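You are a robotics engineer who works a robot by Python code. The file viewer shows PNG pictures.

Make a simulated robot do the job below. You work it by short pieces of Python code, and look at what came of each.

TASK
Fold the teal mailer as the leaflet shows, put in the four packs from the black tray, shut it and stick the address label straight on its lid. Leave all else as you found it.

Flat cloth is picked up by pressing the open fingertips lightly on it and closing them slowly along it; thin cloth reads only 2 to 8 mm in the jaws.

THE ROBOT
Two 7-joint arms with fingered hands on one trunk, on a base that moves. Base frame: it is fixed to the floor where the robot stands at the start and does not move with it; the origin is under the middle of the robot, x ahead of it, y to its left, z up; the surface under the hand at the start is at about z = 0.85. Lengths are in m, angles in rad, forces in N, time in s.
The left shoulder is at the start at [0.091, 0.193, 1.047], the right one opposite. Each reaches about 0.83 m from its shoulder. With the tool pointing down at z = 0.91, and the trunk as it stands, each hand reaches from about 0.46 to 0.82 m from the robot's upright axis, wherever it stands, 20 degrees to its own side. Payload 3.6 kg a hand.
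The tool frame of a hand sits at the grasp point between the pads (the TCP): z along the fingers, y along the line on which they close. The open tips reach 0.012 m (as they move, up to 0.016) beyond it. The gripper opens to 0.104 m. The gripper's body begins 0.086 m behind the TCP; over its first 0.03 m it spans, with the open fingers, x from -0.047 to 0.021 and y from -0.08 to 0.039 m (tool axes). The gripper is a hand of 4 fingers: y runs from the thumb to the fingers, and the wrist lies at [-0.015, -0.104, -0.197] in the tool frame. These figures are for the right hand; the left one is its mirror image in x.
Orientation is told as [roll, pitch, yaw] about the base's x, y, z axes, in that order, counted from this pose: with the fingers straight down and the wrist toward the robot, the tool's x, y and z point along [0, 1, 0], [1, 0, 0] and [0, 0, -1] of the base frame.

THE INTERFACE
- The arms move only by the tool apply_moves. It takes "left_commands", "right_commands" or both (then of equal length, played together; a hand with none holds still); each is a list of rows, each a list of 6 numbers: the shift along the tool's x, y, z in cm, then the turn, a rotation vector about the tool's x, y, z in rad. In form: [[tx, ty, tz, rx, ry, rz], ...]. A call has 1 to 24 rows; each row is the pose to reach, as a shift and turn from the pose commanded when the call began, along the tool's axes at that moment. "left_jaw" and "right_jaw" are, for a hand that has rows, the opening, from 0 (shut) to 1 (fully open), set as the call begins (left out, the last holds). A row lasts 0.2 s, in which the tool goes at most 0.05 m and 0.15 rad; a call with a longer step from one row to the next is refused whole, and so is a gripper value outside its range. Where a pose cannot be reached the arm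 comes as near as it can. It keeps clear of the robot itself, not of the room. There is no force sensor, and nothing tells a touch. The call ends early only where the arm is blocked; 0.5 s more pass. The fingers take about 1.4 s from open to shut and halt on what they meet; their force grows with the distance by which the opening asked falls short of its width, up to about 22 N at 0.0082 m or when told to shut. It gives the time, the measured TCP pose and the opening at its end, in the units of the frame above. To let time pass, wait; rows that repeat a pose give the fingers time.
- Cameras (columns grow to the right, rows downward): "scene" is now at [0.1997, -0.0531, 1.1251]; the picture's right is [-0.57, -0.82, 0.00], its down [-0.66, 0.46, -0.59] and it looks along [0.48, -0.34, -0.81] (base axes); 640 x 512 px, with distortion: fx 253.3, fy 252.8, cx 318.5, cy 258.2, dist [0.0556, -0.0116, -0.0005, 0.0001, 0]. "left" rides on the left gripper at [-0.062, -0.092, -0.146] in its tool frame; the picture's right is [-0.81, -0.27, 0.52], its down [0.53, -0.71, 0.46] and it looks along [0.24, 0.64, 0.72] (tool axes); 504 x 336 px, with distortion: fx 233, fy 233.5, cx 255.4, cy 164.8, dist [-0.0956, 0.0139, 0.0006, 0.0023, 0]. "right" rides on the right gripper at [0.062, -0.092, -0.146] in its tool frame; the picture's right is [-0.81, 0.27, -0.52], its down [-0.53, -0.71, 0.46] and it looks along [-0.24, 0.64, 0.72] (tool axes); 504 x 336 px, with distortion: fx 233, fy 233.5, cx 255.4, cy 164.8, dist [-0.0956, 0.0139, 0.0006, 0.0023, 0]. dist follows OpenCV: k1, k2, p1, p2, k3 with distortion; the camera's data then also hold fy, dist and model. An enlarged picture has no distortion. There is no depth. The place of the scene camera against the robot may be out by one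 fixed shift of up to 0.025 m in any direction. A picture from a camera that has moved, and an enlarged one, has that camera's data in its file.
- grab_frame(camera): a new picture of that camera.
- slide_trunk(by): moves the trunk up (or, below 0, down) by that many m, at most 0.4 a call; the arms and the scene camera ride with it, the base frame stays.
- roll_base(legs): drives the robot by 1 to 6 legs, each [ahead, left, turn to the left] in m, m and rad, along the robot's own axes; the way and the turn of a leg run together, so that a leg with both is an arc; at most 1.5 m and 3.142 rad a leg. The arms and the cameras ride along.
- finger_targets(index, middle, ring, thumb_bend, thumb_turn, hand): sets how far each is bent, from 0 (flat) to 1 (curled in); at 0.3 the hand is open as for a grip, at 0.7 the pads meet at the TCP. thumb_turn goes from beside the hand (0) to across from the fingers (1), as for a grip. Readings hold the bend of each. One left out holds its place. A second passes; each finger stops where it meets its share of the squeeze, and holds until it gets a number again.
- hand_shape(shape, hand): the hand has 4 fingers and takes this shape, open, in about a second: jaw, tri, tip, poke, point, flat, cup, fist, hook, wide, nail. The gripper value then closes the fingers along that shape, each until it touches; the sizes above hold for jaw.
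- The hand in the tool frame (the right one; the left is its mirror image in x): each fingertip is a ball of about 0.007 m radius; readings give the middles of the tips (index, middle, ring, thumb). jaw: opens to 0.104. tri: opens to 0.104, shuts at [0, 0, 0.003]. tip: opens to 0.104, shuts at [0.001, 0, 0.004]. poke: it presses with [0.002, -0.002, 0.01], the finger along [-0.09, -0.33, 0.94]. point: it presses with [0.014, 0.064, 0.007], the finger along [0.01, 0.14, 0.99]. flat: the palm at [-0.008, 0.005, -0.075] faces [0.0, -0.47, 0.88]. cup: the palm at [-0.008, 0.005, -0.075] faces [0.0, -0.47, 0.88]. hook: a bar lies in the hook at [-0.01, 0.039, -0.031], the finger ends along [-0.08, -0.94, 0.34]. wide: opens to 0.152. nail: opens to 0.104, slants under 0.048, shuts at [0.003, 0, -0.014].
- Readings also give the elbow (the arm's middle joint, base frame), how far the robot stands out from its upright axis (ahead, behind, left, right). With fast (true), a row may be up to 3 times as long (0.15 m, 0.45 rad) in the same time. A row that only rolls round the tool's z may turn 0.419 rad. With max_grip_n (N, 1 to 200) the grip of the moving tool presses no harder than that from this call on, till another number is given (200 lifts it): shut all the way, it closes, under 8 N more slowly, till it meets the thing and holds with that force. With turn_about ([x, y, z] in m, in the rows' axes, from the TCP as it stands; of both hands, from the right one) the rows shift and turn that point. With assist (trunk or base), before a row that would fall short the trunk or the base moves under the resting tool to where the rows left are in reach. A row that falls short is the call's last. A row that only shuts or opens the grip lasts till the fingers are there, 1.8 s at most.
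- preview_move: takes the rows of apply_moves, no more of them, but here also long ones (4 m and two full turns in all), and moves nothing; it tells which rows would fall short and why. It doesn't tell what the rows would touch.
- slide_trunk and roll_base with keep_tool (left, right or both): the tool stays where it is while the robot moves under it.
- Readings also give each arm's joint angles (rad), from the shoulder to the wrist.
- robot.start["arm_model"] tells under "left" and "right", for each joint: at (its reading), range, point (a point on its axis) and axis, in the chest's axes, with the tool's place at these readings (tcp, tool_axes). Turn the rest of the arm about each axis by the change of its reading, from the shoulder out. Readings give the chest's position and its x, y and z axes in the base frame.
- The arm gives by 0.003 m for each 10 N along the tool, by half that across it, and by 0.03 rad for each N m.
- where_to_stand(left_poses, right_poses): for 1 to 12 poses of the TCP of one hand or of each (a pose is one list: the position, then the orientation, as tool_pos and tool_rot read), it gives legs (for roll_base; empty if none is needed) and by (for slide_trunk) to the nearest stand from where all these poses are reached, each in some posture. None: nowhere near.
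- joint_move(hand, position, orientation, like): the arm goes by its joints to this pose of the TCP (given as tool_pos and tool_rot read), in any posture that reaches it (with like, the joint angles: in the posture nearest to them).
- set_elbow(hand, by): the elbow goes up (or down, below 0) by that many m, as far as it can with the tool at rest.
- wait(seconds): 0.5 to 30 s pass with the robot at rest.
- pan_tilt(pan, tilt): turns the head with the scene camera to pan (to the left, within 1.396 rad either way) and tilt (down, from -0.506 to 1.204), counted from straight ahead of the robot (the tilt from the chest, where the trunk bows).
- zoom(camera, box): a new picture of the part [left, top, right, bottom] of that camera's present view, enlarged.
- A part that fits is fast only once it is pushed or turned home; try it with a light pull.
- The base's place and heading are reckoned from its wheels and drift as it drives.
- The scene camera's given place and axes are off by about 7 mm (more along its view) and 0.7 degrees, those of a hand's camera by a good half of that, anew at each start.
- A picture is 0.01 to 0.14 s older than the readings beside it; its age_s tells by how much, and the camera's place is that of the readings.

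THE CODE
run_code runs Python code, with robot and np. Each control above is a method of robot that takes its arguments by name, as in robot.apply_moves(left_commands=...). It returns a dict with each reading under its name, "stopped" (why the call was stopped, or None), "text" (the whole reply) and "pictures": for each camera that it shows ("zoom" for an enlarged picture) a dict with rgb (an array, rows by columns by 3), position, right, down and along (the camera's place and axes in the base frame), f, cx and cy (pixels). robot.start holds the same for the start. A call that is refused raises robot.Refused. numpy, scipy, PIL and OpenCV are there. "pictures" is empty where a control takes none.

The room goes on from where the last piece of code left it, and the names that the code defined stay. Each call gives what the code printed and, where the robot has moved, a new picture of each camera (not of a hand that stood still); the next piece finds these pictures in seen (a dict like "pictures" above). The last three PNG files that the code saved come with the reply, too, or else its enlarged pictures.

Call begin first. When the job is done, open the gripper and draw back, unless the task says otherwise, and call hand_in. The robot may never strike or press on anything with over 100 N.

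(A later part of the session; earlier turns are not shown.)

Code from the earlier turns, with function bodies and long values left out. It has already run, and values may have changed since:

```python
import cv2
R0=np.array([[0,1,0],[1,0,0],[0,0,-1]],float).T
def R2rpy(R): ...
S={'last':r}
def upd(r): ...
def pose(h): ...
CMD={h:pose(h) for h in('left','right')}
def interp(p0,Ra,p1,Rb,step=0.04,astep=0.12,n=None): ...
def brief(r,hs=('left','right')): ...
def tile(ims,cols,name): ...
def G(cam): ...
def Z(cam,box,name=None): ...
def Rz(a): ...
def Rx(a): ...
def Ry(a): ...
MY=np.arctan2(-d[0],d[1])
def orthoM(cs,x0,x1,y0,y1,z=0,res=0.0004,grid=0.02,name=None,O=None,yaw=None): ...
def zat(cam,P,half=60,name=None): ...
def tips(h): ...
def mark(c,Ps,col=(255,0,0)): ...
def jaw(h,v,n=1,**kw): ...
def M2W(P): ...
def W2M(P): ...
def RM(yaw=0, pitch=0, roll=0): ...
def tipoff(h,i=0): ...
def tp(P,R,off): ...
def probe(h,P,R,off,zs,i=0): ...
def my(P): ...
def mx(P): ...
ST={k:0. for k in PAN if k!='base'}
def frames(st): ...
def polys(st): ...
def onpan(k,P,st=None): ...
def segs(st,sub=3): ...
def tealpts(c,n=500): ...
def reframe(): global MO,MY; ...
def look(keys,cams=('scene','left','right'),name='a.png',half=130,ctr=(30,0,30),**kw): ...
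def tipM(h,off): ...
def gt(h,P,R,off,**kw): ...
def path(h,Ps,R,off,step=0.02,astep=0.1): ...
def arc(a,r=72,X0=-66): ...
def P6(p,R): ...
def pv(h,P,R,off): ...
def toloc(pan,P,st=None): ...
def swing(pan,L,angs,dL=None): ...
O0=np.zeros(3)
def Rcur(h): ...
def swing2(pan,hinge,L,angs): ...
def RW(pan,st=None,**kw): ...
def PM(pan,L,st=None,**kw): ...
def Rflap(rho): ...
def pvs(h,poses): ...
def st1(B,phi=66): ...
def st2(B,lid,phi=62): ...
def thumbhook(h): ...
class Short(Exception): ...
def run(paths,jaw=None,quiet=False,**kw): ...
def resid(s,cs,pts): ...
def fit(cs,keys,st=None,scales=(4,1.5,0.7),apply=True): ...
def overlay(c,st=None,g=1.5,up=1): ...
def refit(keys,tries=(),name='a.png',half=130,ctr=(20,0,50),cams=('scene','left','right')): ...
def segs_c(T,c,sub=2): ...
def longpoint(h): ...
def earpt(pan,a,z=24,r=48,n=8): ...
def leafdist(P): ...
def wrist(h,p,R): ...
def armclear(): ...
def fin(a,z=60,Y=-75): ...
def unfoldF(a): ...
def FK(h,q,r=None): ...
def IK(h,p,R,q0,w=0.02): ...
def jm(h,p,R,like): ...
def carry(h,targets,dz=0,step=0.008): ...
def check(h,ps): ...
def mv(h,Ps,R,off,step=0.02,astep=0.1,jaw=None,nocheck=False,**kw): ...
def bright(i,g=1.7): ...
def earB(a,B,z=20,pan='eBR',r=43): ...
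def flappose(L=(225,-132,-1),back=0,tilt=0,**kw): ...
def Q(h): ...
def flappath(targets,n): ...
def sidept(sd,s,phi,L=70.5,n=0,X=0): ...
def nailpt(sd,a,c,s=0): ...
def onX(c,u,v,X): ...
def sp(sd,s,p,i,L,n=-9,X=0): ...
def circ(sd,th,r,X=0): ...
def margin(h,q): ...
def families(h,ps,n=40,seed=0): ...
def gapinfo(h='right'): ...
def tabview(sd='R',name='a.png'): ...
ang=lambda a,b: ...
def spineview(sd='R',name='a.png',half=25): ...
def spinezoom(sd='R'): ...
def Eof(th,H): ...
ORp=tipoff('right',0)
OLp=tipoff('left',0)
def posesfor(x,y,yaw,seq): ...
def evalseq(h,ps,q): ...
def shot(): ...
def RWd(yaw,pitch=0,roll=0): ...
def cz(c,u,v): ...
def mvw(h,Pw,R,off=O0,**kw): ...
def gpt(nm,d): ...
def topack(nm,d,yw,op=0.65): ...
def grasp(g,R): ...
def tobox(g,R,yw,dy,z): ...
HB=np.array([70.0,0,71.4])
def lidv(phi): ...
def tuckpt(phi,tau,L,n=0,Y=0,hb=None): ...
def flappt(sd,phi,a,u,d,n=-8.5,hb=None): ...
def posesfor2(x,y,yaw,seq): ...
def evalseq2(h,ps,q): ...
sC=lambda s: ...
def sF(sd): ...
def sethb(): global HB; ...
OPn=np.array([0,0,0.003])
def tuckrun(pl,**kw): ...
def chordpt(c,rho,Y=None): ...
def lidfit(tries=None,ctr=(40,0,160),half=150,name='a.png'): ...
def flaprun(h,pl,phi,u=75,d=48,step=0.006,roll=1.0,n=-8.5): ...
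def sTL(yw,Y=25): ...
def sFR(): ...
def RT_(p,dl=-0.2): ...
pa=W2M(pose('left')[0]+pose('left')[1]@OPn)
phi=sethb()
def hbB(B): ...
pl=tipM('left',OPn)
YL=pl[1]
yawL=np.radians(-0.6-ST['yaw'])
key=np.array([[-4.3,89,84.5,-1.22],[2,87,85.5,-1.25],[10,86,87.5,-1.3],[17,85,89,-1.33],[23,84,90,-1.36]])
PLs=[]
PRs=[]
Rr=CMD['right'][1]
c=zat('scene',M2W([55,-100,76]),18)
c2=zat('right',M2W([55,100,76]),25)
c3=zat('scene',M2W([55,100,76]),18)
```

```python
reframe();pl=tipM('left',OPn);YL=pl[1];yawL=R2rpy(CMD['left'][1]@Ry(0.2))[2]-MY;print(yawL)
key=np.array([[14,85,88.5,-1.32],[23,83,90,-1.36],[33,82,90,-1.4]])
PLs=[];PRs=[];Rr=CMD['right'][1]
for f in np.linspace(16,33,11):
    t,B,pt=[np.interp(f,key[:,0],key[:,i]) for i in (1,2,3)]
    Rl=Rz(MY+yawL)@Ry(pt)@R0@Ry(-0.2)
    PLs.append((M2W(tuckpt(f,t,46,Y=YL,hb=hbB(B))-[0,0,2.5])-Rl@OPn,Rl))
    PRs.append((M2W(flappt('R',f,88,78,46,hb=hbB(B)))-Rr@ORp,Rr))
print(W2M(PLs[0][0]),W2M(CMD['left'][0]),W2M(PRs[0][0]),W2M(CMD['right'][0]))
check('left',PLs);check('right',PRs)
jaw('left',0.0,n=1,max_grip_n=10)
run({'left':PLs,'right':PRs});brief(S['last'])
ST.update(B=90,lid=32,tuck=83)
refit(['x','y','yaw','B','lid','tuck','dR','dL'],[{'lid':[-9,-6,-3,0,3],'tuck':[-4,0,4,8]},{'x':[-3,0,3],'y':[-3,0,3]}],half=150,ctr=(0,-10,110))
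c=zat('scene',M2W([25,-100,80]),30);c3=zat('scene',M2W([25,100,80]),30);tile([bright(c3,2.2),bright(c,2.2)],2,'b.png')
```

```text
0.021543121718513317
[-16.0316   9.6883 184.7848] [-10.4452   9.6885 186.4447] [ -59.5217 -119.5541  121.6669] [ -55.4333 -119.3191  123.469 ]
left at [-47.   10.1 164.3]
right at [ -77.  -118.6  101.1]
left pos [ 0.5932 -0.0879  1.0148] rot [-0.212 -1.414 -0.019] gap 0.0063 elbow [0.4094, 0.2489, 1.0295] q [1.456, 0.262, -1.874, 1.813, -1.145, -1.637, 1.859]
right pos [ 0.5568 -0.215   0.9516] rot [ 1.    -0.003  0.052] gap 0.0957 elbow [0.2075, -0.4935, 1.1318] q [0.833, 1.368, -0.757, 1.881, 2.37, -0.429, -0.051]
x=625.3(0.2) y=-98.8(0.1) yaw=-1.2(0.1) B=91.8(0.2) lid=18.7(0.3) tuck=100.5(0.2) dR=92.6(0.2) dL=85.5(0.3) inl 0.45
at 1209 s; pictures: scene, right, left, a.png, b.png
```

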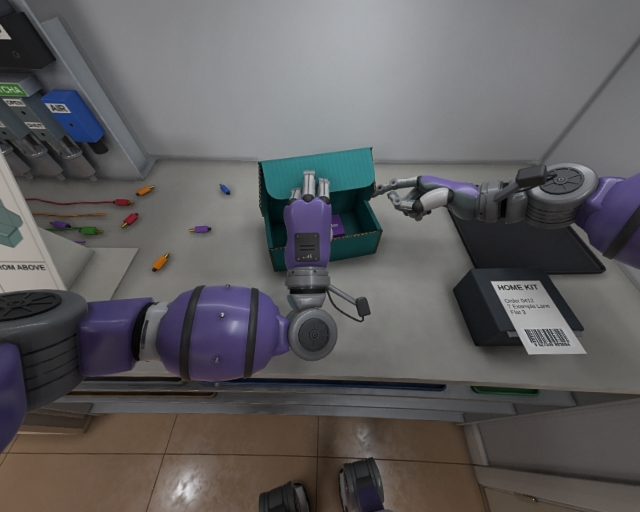

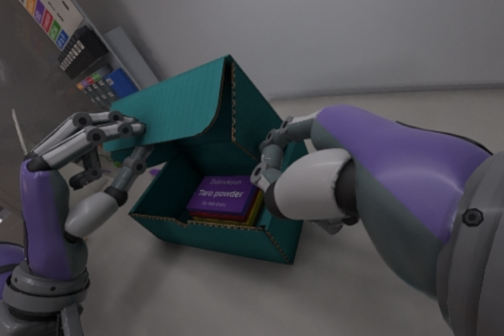

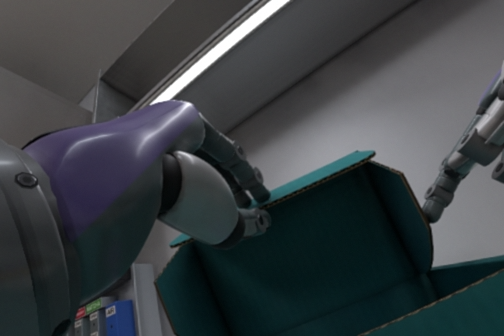

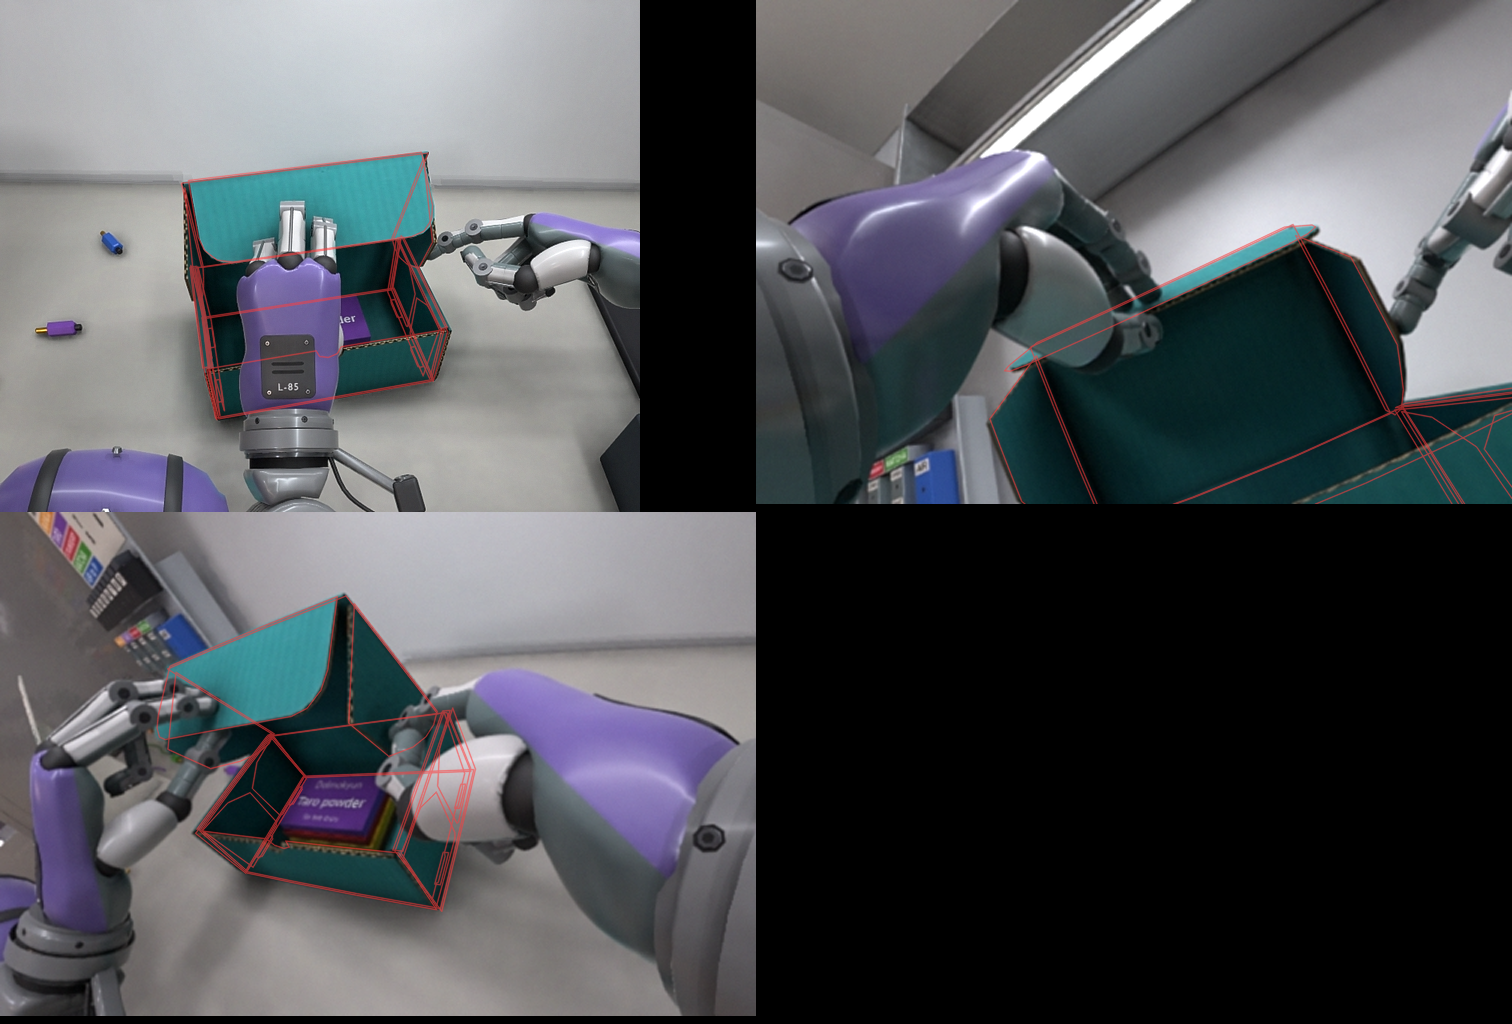

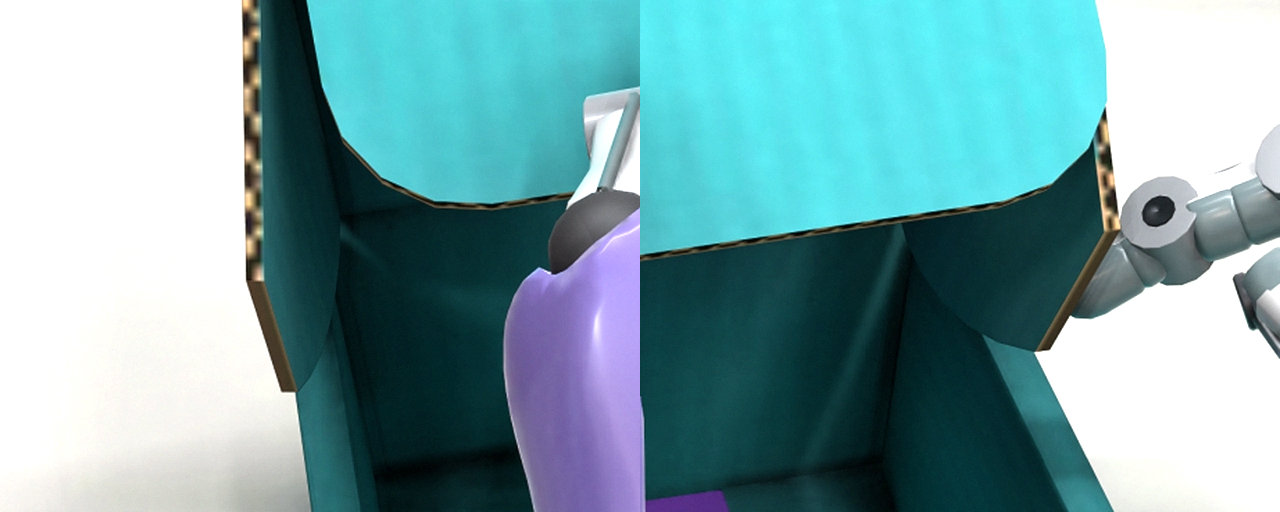

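```python
reframe();pl=tipM('left',OPn);pa=W2M(pose('left')[0]+pose('left')[1]@OPn);print(pl,pa,tipM('right',ORp),W2M(tips('right'))[0])
mv('left',[pl+[-4,0,8]],CMD['left'][1],OPn,step=0.003)
c=zat('scene',M2W([42,100,74]),12);c2=zat('right',M2W([42,100,74]),20);c3=zat('scene',M2W([42,-100,74]),12);c4=zat('left',M2W([42,-100,74]),20)
tile([bright(c,3),cv2.resize(bright(c2,3.5),None,fx=1.3,fy=1.3),bright(c3,3),cv2.resize(bright(c4,3.5),None,fx=1.3,fy=1.3)],2,'a.png')
```

```text
[-31.0657   9.2349 157.3287] [-29.4347   9.6096 163.8268] [  -3.5356 -107.3635  112.0397] [  -4.7515 -105.9395  112.6005]
left pt [-32.9   9.6 169.1] aim [-35.1   9.2 165.3] aerr 0.007 t 1209.7
at 1210 s; pictures: scene, right, left, a.png
```

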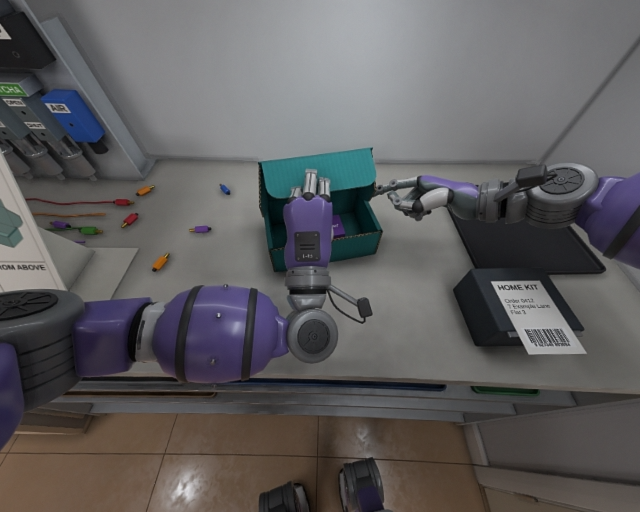

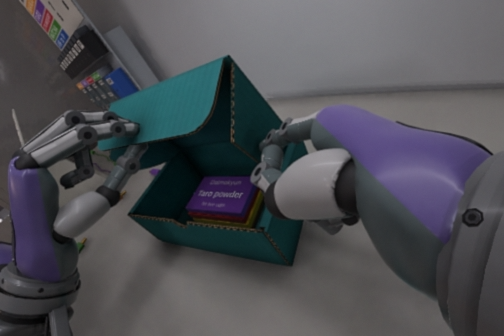

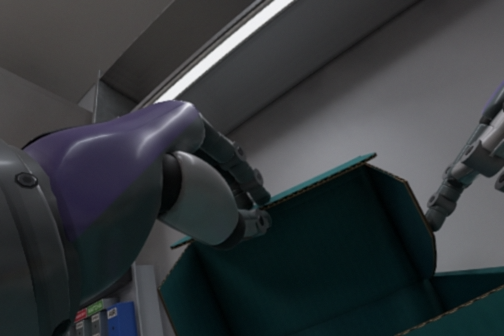

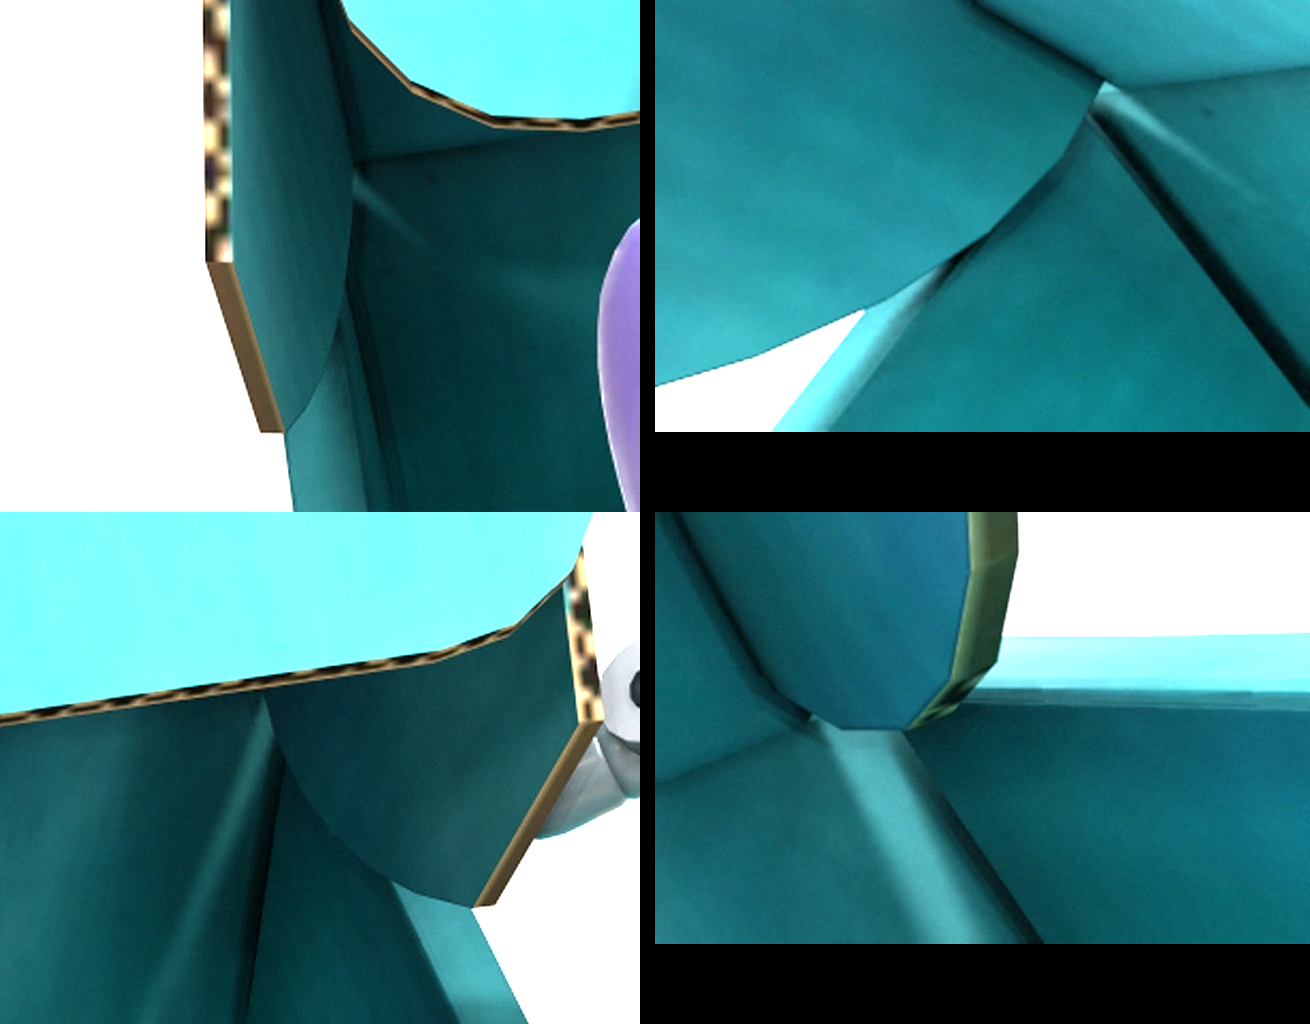

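```python
pr=tipM('right',ORp)
mv('right',[pr+[2,-25,5],pr+[-10,-75,40]],CMD['right'][1],ORp,step=0.008)
pl=tipM('left',OPn);YL=pl[1];yawL=R2rpy(CMD['left'][1]@Ry(0.2))[2]-MY
jaw('left',0.0,n=1,max_grip_n=22)
key=[(20,84,90,-1.33),(12,76,88,-1.25),(4,70,86,-1.17),(-2.5,66,85,-1.1)]
mv('left',[tuckpt(f,t,48,Y=YL,hb=hbB(B)) for f,t,B,pt in key],[Rz(MY+yawL)@Ry(pt)@R0@Ry(-0.2) for f,t,B,pt in key],OPn,step=0.006,astep=0.04)
jaw('left',0.33,n=3,max_grip_n=200)
p,R=CMD['left'];run({'left':interp(p,R,p-R[:,2]*0.06,R,0.015)})
mv('left',[[-90,150,215]],RM(-0.3,-0.5,-0.3),O0,step=0.025,astep=0.1);armclear()
ST.update(B=86,lid=2,tuck=66,dR=55,dL=81)
refit(['x','y','yaw','B','lid','tuck','dR','dL'],[{'lid':[-3,0,3,6],'tuck':[-4,0,4]},{'x':[-6,-3,0,3,6],'y':[-3,0,3]},{'dR':[-5,0,5]}],half=150,ctr=(30,0,130))
```

```text
right pt [ -15.  -181.6  153.6] aim [ -13.5 -182.4  152. ] aerr 0.004 t 1212.4
left pt [ 34.5   8.9 221.4] aim [ 35.    9.2 221. ] aerr 0.008 t 1217.1
left at [-20.3  23.7 249.3]
Traceback (most recent call last):
  File "code261", line 9, in <module>
    mv('left',[[-90,150,215]],RM(-0.3,-0.5,-0.3),O0,step=0.025,astep=0.1);armclear()
    ~~^^^^^^^^^^^^^^^^^^^^^^^^^^^^^^^^^^^^^^^^^^^^^^^^^^^^^^^^^^^^^^^^^^^
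  File "code75", line 8, in mv
    if len(ps)>1 and not nocheck: check(h,ps)
                                  ~~~~~^^^^^^
  File "code75", line 5, in check
    if not t.startswith('every'): raise Short('preview %d rows: '%len(idx)+t)
                                  ^^^^^^^^^^^^^^^^^^^^^^^^^^^^^^^^^^^^^^^^^^^
Short: preview 8 rows: left hand would fall short: row 7 (row 7: joint 4 at its end (1 is at the shoulder); short by 0.02 m and 0.087 rad; another posture of the arm reaches the last pose; with assist the robot looks for a place from which the rows are in reach)
at 1220 s; pictures: scene, right, left
```

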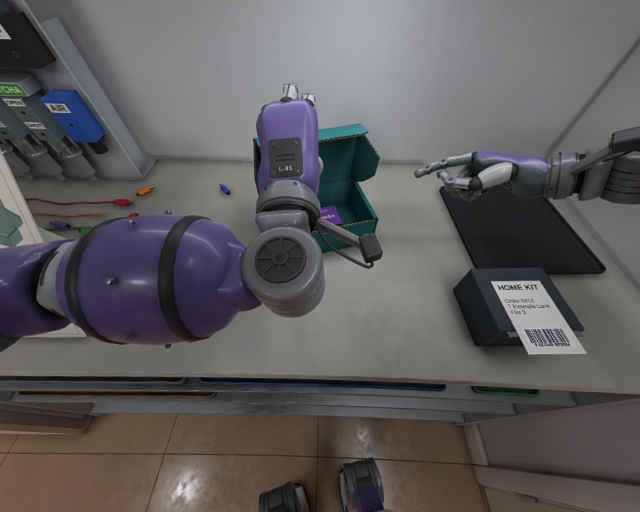

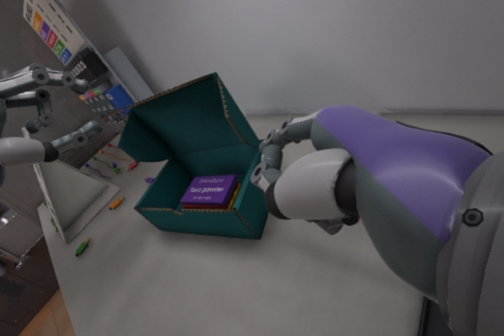

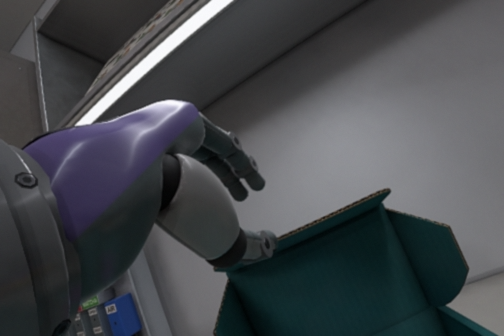

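```python
ST.update(B=86,lid=2,tuck=66,dR=55,dL=81)
refit(['x','y','yaw','B','lid','tuck','dL','dR'],[{'lid':[-8,-4,0,4,8,12],'tuck':[-10,0,10]},{'dL':[-10,0,10]},{'dR':[-10,0,10,20]}],half=150,ctr=(30,0,130))
reframe();print(ST);print(sethb());brief(S['last'])
```

```text
x=632.6(0.6) y=-101.1(0.2) yaw=0.9(0.1) B=80.2(0.4) lid=12.5(0.5) tuck=71.9(0.3) dL=83.3(0.4) dR=72.9(0.3) inl 0.41
{'F': 92.35773753944106, 'B': 80.22992026927628, 'lid': 12.477874238310523, 'tuck': 71.87413253069313, 'eFL': 90, 'eBL': 90, 'dL': 83.28874682621222, 'sL': 90, 'pL': 88, 'iL': 90.5, 'eFR': 90, 'eBR': 90, 'dR': 72.93312358415078, 'sR': 90, 'pR': 88, 'iR': 90.5, 'x': 632.5883310134137, 'y': -101.13225622138256, 'z': 851.4, 'yaw': 0.859621648007672, 'rx': 0, 'ry': 0}
2.7077945075867973
left pos [ 0.6055 -0.0747  1.0998] rot [-0.21  -1.103 -0.022] gap 0.0339 elbow [0.4303, 0.2729, 1.0859] q [1.632, 0.349, -1.611, 2.164, -0.581, -1.602, 1.6]
right pos [ 0.5444 -0.2899  0.9913] rot [ 0.998 -0.002  0.052] gap 0.0961 elbow [0.181, -0.503, 1.1853] q [0.682, 1.557, -0.6, 1.778, 2.766, -0.616, -0.353]
at 1220 s; pictures: a.png
```

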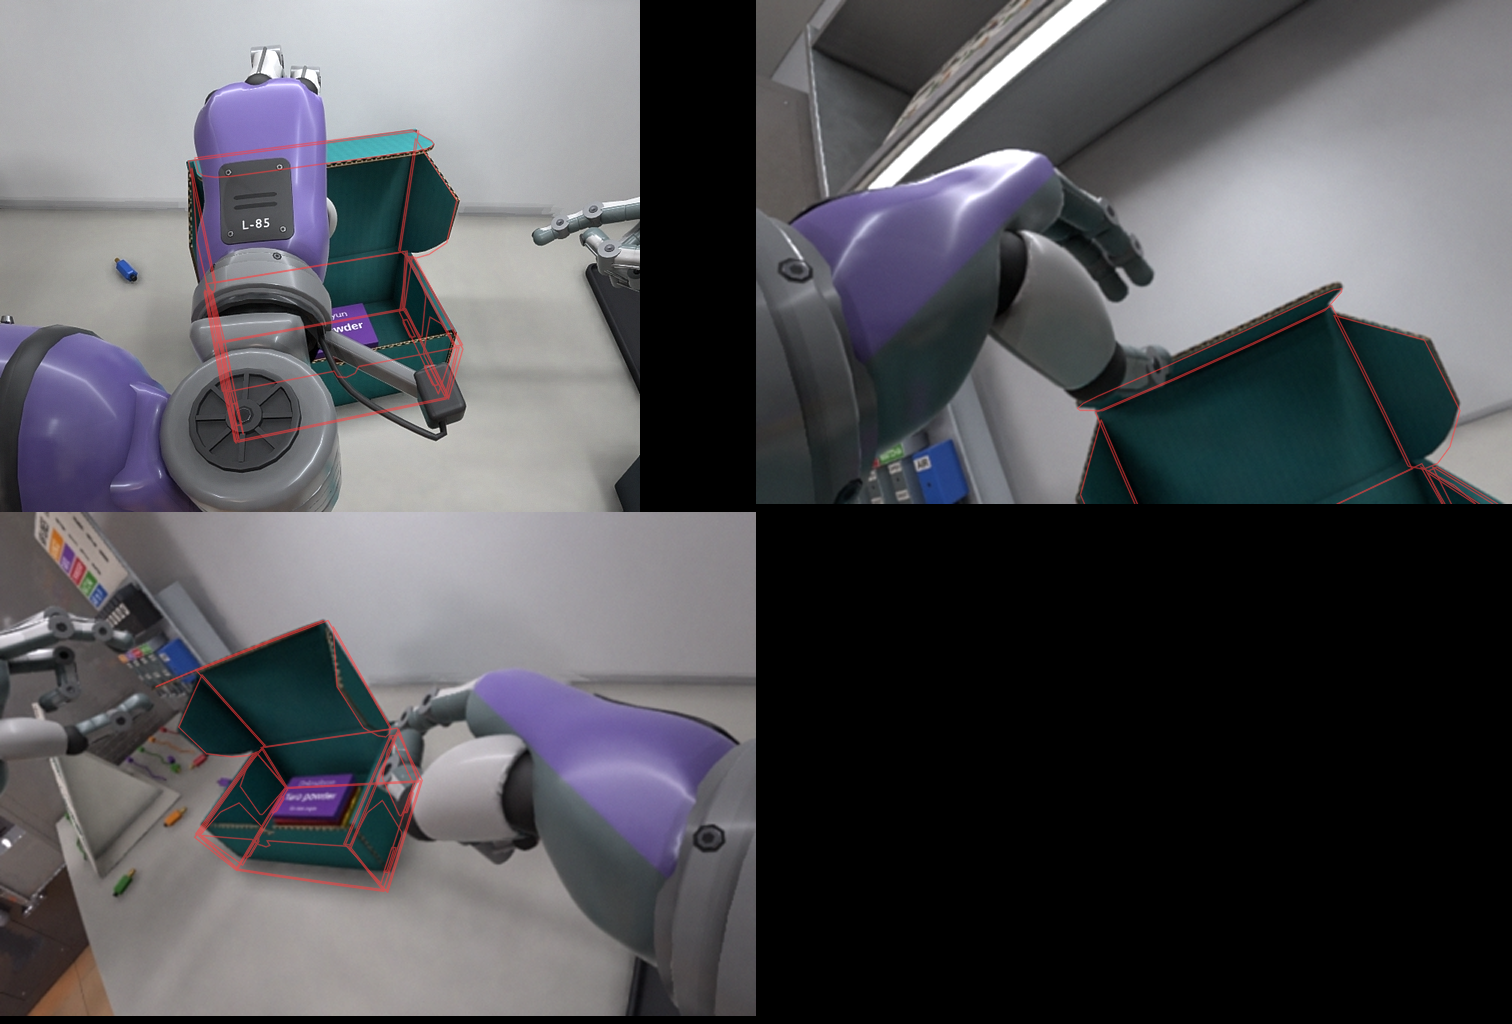

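```python
ST.update(x=635,y=-99,yaw=0);reframe()
print(tipM('left',O0))
mv('left',[(-45,40,245),(-45,170,230)],[CMD['left'][1],RM(0,-0.8)],O0)
armclear()
ST.update(B=86,lid=5,tuck=68,dR=70,dL=82)
refit(['x','y','yaw','B','lid','tuck','dL','dR'],[{'x':[-10,-5,0,5,10,15,20,25],'yaw':[-2,0,2],'y':[-4,0,4]},{'B':[-6,-3,0,3,6],'lid':[-8,-4,0,4,8,12],'tuck':[-10,0,10]},{'dL':[-10,0,10]},{'dR':[-10,0,10,20]}],half=150,ctr=(30,0,130))
print(ST)
```

```text
[-29.1831  22.756  249.0262]
left pt [-45.1 170.9 229.5] aim [-45 170 230] aerr 0.007 t 1222.8
left forearm axis to leaflet 0.231 wrist [0.376 0.088 1.143] elbow [0.3922 0.3795 1.1136] | right elbow [0.1814, -0.5033, 1.1897]
x=650.4(0.2) y=-99.3(0.1) yaw=1.1(0.1) B=92.2(0.5) lid=1.9(0.8) tuck=75.5(0.4) dL=80.6(0.2) dR=71.9(0.4) inl 0.59
{'F': 92.35773753944106, 'B': 92.24381593823797, 'lid': 1.8634223198729987, 'tuck': 75.46146932805804, 'eFL': 90, 'eBL': 90, 'dL': 80.5735324963355, 'sL': 90, 'pL': 88, 'iL': 90.5, 'eFR': 90, 'eBR': 90, 'dR': 71.92509781875965, 'sR': 90, 'pR': 88, 'iR': 90.5, 'x': 650.3757350947731, 'y': -99.30299128819956, 'z': 851.4, 'yaw': 1.1273594786803838, 'rx': 0, 'ry': 0}
at 1223 s; pictures: scene, left, a.png
```

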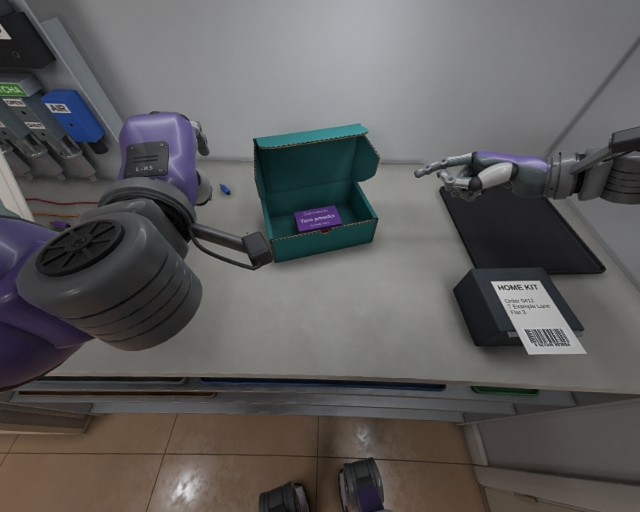

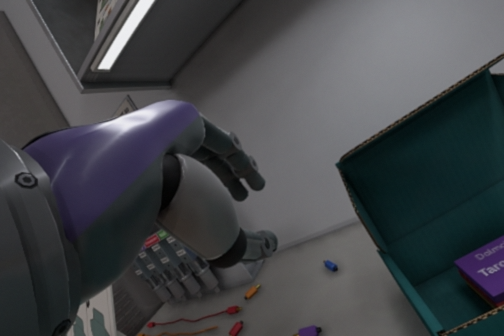

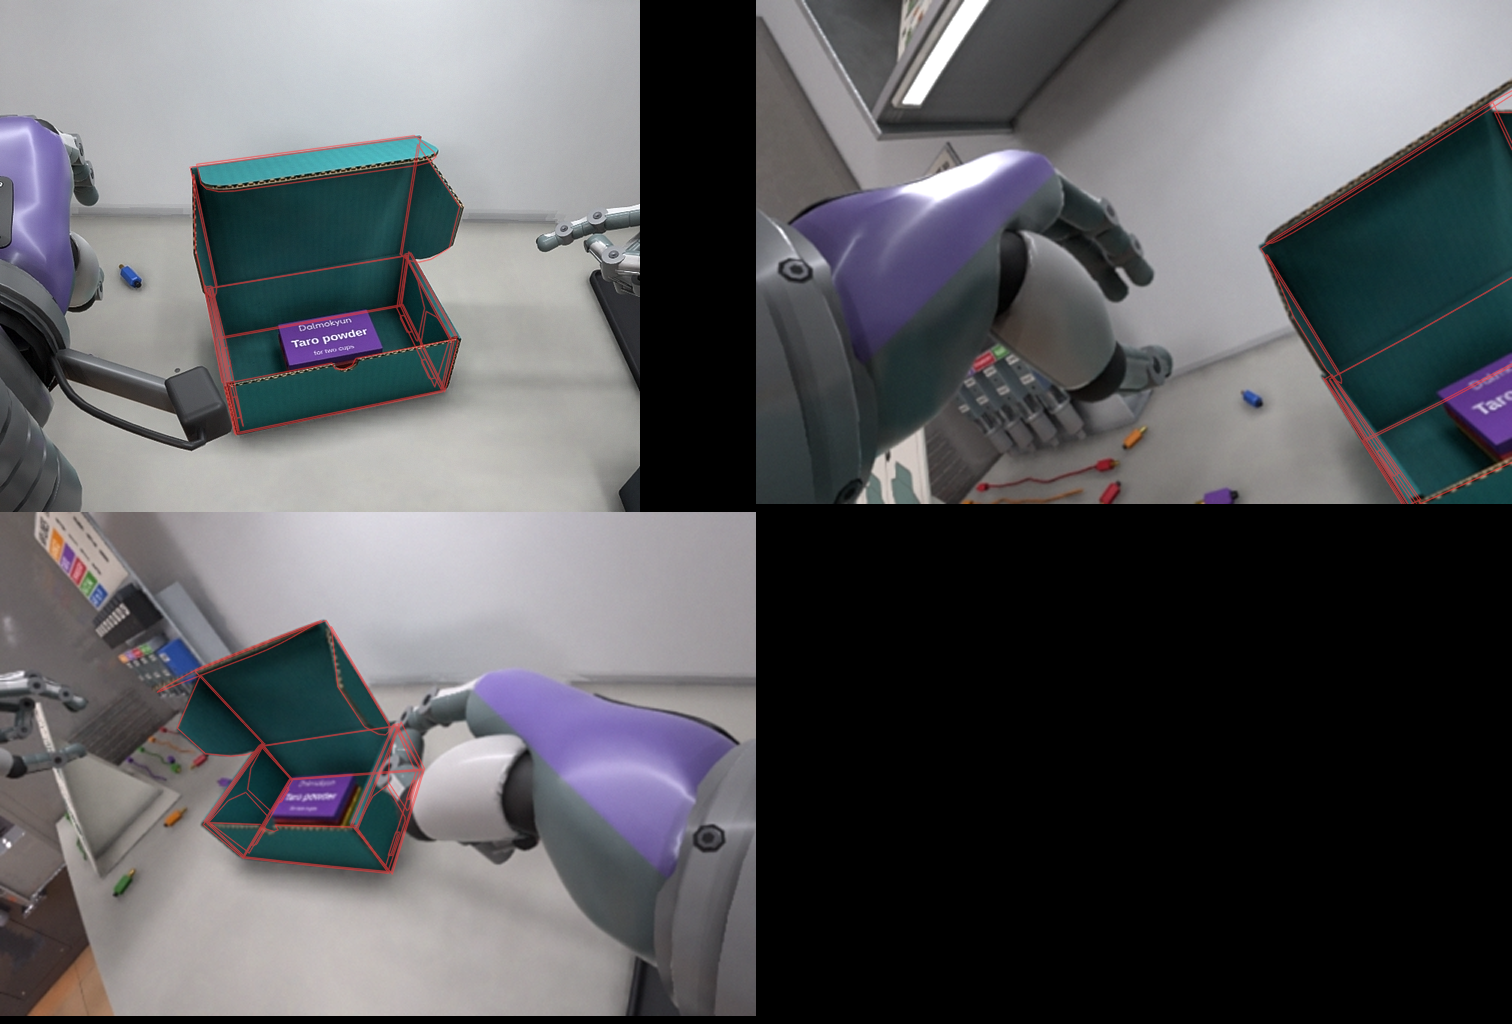

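```python
reframe();phi=sethb();print(phi,HB)
import linecache
fn=flaprun.__code__.co_filename;print(fn)
ks=[k for k in linecache.cache if k[:4]==fn[:4]];print(len(ks),ks[-5:])
```

```text
4.107238258110968 [63.1615  0.     71.4444]
code246
267 ['code262', 'code263', 'code264', 'code265', 'code266']
at 1223 s; pictures: none, as the robot has not moved
```

```python
ST.update(B=89,lid=5.5,tuck=72);phi=sethb()
p,R=CMD['right'];p2=np.array([0.58,-0.28,1.10]);R2=RWd(0.3,-0.4)
ps=interp(p,R,p2,R2,0.025,0.1);check('right',ps);run({'right':ps})
upd(robot.hand_shape(shape='tri',hand='right'));jaw('right',0.35,n=2)
mv('right',[tuckpt(phi,72,115,Y=-45),tuckpt(phi,72,88,Y=-12)],RM(0,-1.15),OPn,step=0.02,astep=0.1);brief(S['last'],['right'])
refit(['x','y','yaw','B','lid','tuck'],half=150,ctr=(40,0,160))
```

```text
right at [ -73.2 -179.   249.2]
Traceback (most recent call last):
  File "code269", line 5, in <module>
    mv('right',[tuckpt(phi,72,115,Y=-45),tuckpt(phi,72,88,Y=-12)],RM(0,-1.15),OPn,step=0.02,astep=0.1);brief(S['last'],['right'])
    ~~^^^^^^^^^^^^^^^^^^^^^^^^^^^^^^^^^^^^^^^^^^^^^^^^^^^^^^^^^^^^^^^^^^^^^^^^^^^^^^^^^^^^^^^^^^^^^^^^
  File "code75", line 8, in mv
    if len(ps)>1 and not nocheck: check(h,ps)
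                                  ~~~~~^^^^^^
  File "code75", line 5, in check
    if not t.startswith('every'): raise Short('preview %d rows: '%len(idx)+t)
                                  ^^^^^^^^^^^^^^^^^^^^^^^^^^^^^^^^^^^^^^^^^^^
Short: preview 11 rows: right hand would fall short: row 5, 6, 7, 8 (row 5: joint 4 at its end (1 is at the shoulder); short by 0.018 m and 0.105 rad; another posture of the arm reaches the last pose; with assist the robot looks for a place from which the rows are in reach)
at 1228 s; pictures: scene, right
```

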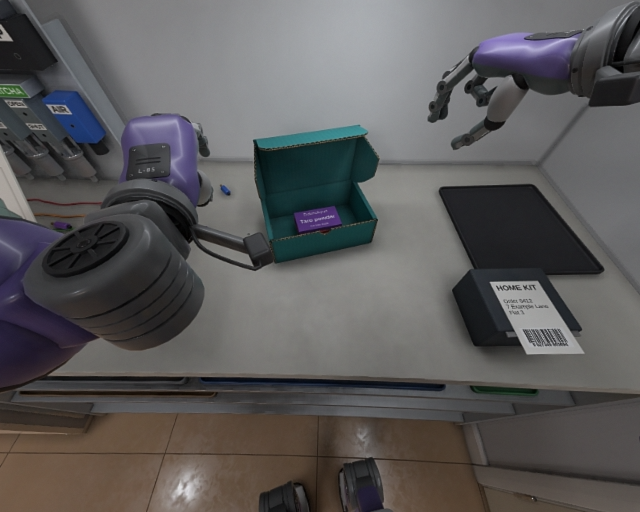

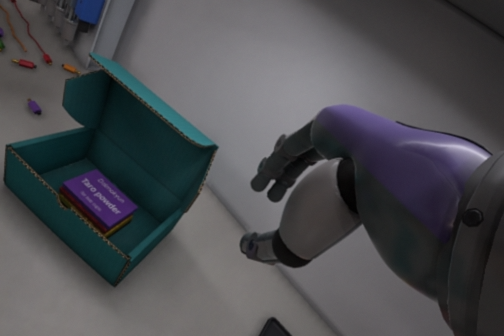

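```python
mv('right',[tuckpt(phi,72,105,Y=-90),tuckpt(phi,72,100,Y=-35),tuckpt(phi,72,88,Y=-12)],[RM(0.35,-0.8),RM(0.2,-1.0),RM(0.05,-1.12)],OPn,step=0.02,astep=0.1);brief(S['last'],['right'])
refit(['x','y','yaw','B','lid','tuck'],half=150,ctr=(40,0,160))
```

```text
right pt [-30.6 -11.4 221.2] aim [-28.4 -12.  220.1] aerr 0.010 t 1230.7
right pos [ 0.6173 -0.1115  1.073 ] rot [ 0.016 -1.117  0.062] gap 0.0345 elbow [0.392, -0.3934, 1.2116] q [-1.018, 2.375, 0.866, 2.351, -0.571, -1.676, 2.059]
x=649.2(0.2) y=-99.1(0.1) yaw=1.5(0.1) B=85.7(0.4) lid=11.9(0.5) tuck=67.5(0.3) inl 0.45
at 1231 s; pictures: scene, right, a.png
```

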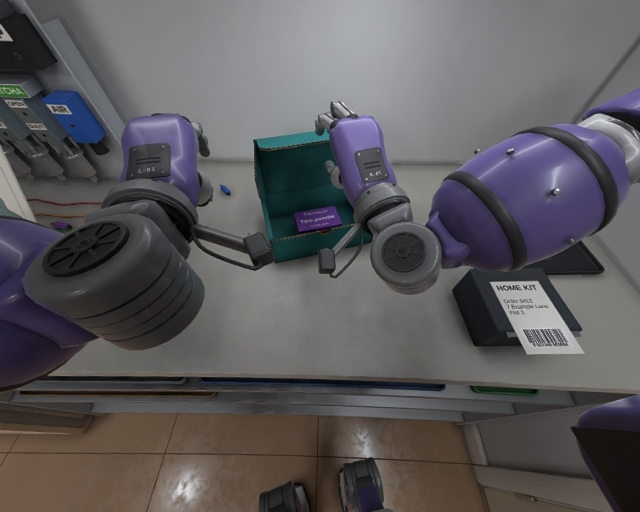

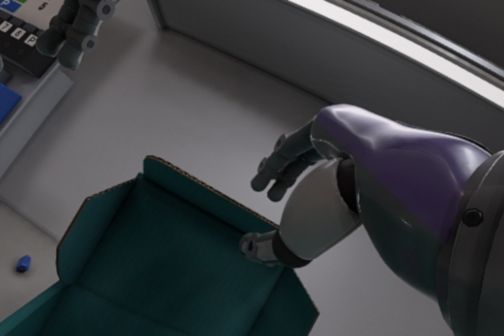

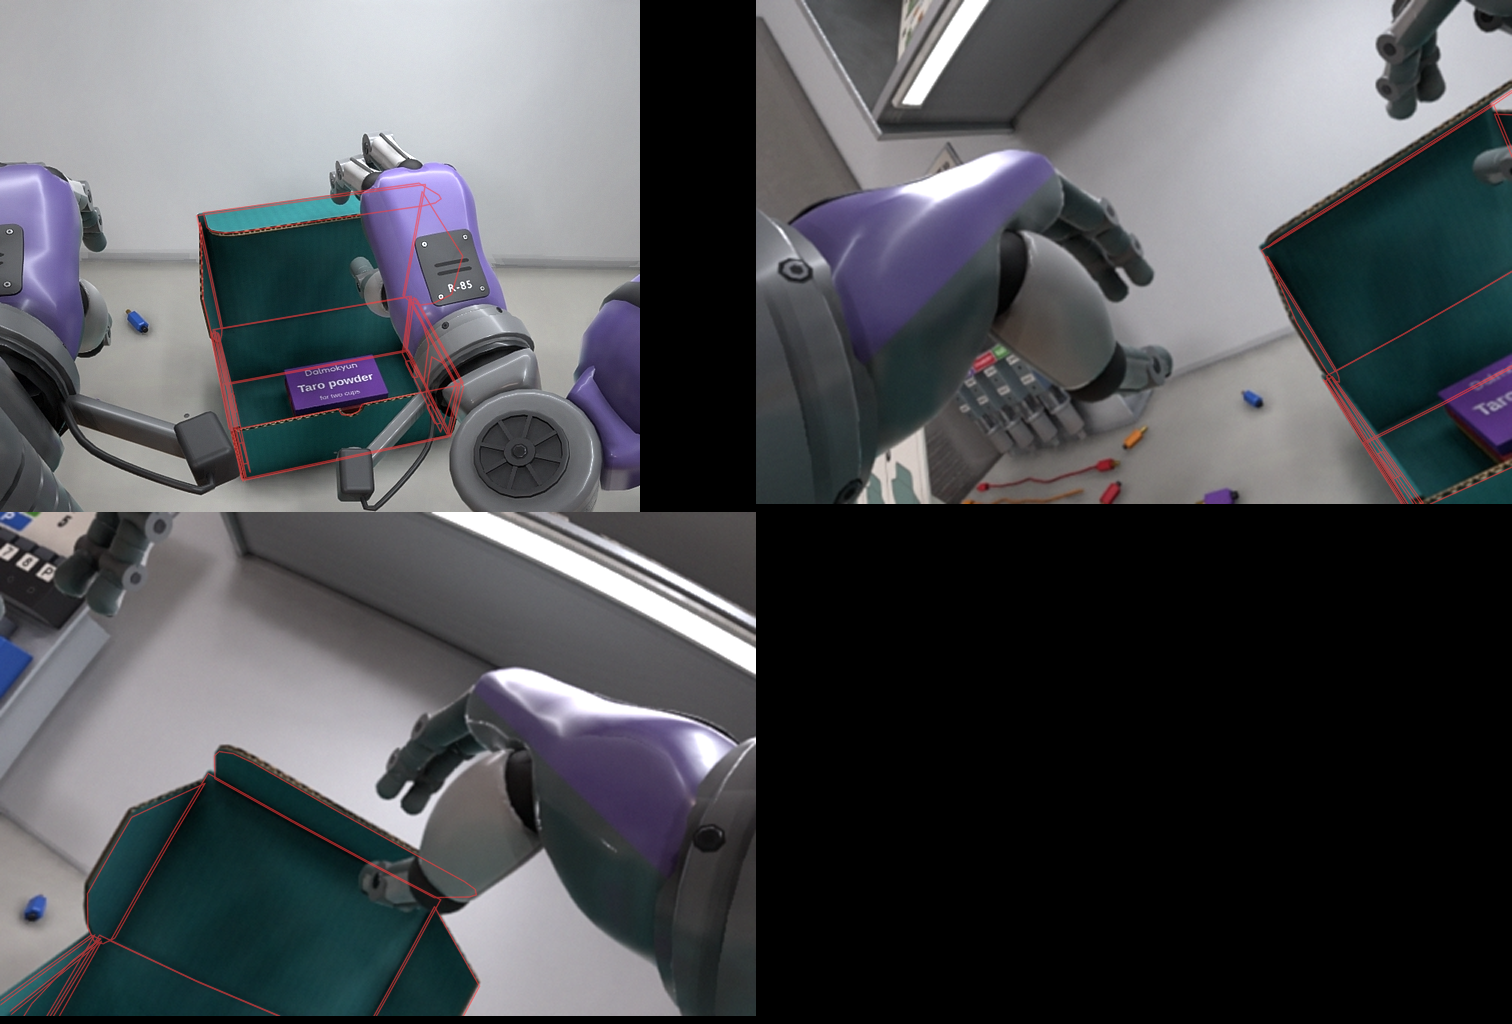

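```python
reframe();ST.update(B=86,lid=11,tuck=67);phi=sethb();YT=-12
mv('right',[tuckpt(phi,67,47,Y=YT)],RM(0.03,-1.12),OPn,step=0.008)
jaw('right',0.1,n=2);r=jaw('right',0.0,n=3,max_grip_n=22);print(r['right_finger_gap'])
mv('right',[tuckpt(1,78,47,Y=YT)-[0,0,1.5],tuckpt(-4,90,47,Y=YT)-[0,0,3]],[RM(0.03,-1.16),RM(0.03,-1.22)],OPn,step=0.004);brief(S['last'],['right'])
ST.update(lid=2,tuck=90)
upd(robot.hand_shape(shape='point',hand='left'))
refit(['x','y','yaw','B','lid','tuck','dL'],[{'lid':[-4,0,4],'tuck':[-6,-3,0,3,6]}],half=150,ctr=(40,0,160))
```

```text
right pt [ 10.2 -11.9 212.3] aim [ 10.2 -12.  211.8] aerr 0.006 t 1232.1
0.0001
right pt [ 32.1 -11.  204.9] aim [ 33.1 -12.  199.8] aerr 0.016 t 1237.0
right pos [ 0.6787 -0.1095  1.0564] rot [-0.004 -1.235  0.063] gap 0.0001 elbow [0.4085, -0.3686, 1.1924] q [-1.101, 2.471, 0.883, 2.051, -0.667, -1.621, 2.18]
x=665.9(0.2) y=-99.6(0.1) yaw=2.1(0.1) B=95.2(0.5) lid=-6.0(0.8) tuck=88.0(0.3) dL=80.4(0.2) inl 0.42
at 1239 s; pictures: scene, right, left, a.png
```

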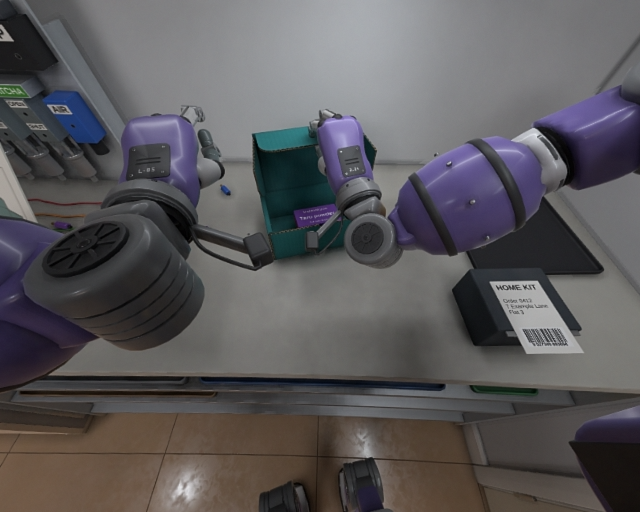

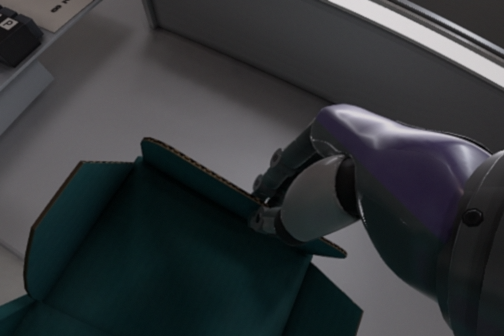

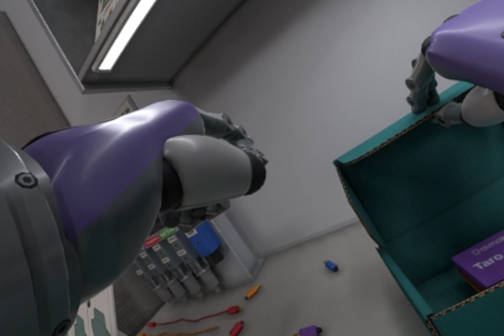

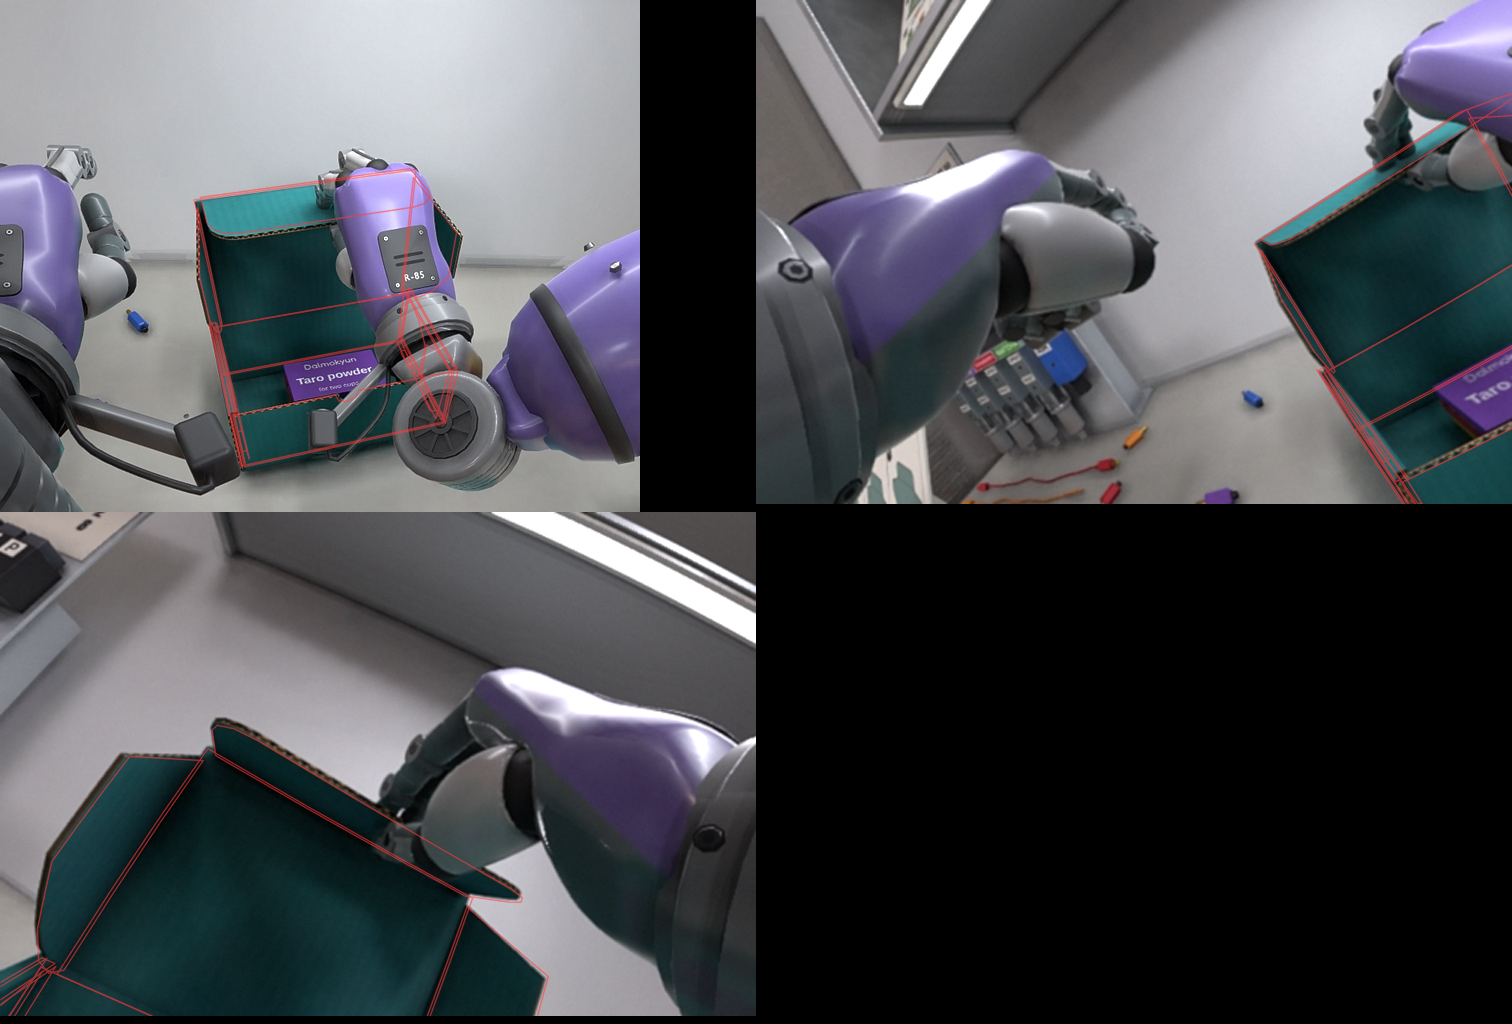

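```python
ST.update(x=664.5,B=93,lid=-3.8);reframe();phi=sethb();print(tipM('left',OLp))
mv('left',[flappt('L',phi,60,75,46)+[-25,45,25]],RM(-0.15,0,-1.0),OLp,step=0.02,astep=0.1);armclear()
flaprun('left',[(60,-0.15)],phi,d=46,step=0.01)
flaprun('left',[(80,-0.2),(100,-0.28),(112,-0.35),(121,-0.42)],phi,d=46,step=0.008);print(W2M(tips('left')).round(1))
ST.update(dL=118)
refit(['x','y','yaw','B','lid','tuck','dL'],[{'dL':[-10,-5,0,5]}],half=150,ctr=(40,30,140))
```

```text
[-23.8631 158.071  275.1362]
left pt [  2.6 173.1 172.3] aim [  2.7 171.9 171.9] aerr 0.002 t 1241.9
left forearm axis to leaflet 0.116 wrist [0.515 0.273 1.105] elbow [0.302  0.4631 1.1512] | right elbow [0.4131, -0.3683, 1.1911]
left pt [ 28.  126.7 147.4] aim [ 27.7 126.9 146.9] aerr 0.002 t 1244.2
left pt [ 19.2  80.  148.3] aim [ 19.4  80.1 147. ] aerr 0.008 t 1246.5
[[ 17.9  81.4 148.1]
 [-20.1 165.8 158.8]
 [-17.6 178.5 149.5]
 [ -1.9 112.7 166.8]]
x=660.6(0.2) y=-102.9(0.1) yaw=3.8(0.1) B=91.3(0.5) lid=-1.5(0.7) tuck=88.7(0.3) dL=116.0(0.2) inl 0.37
at 1247 s; pictures: scene, left, a.png
```

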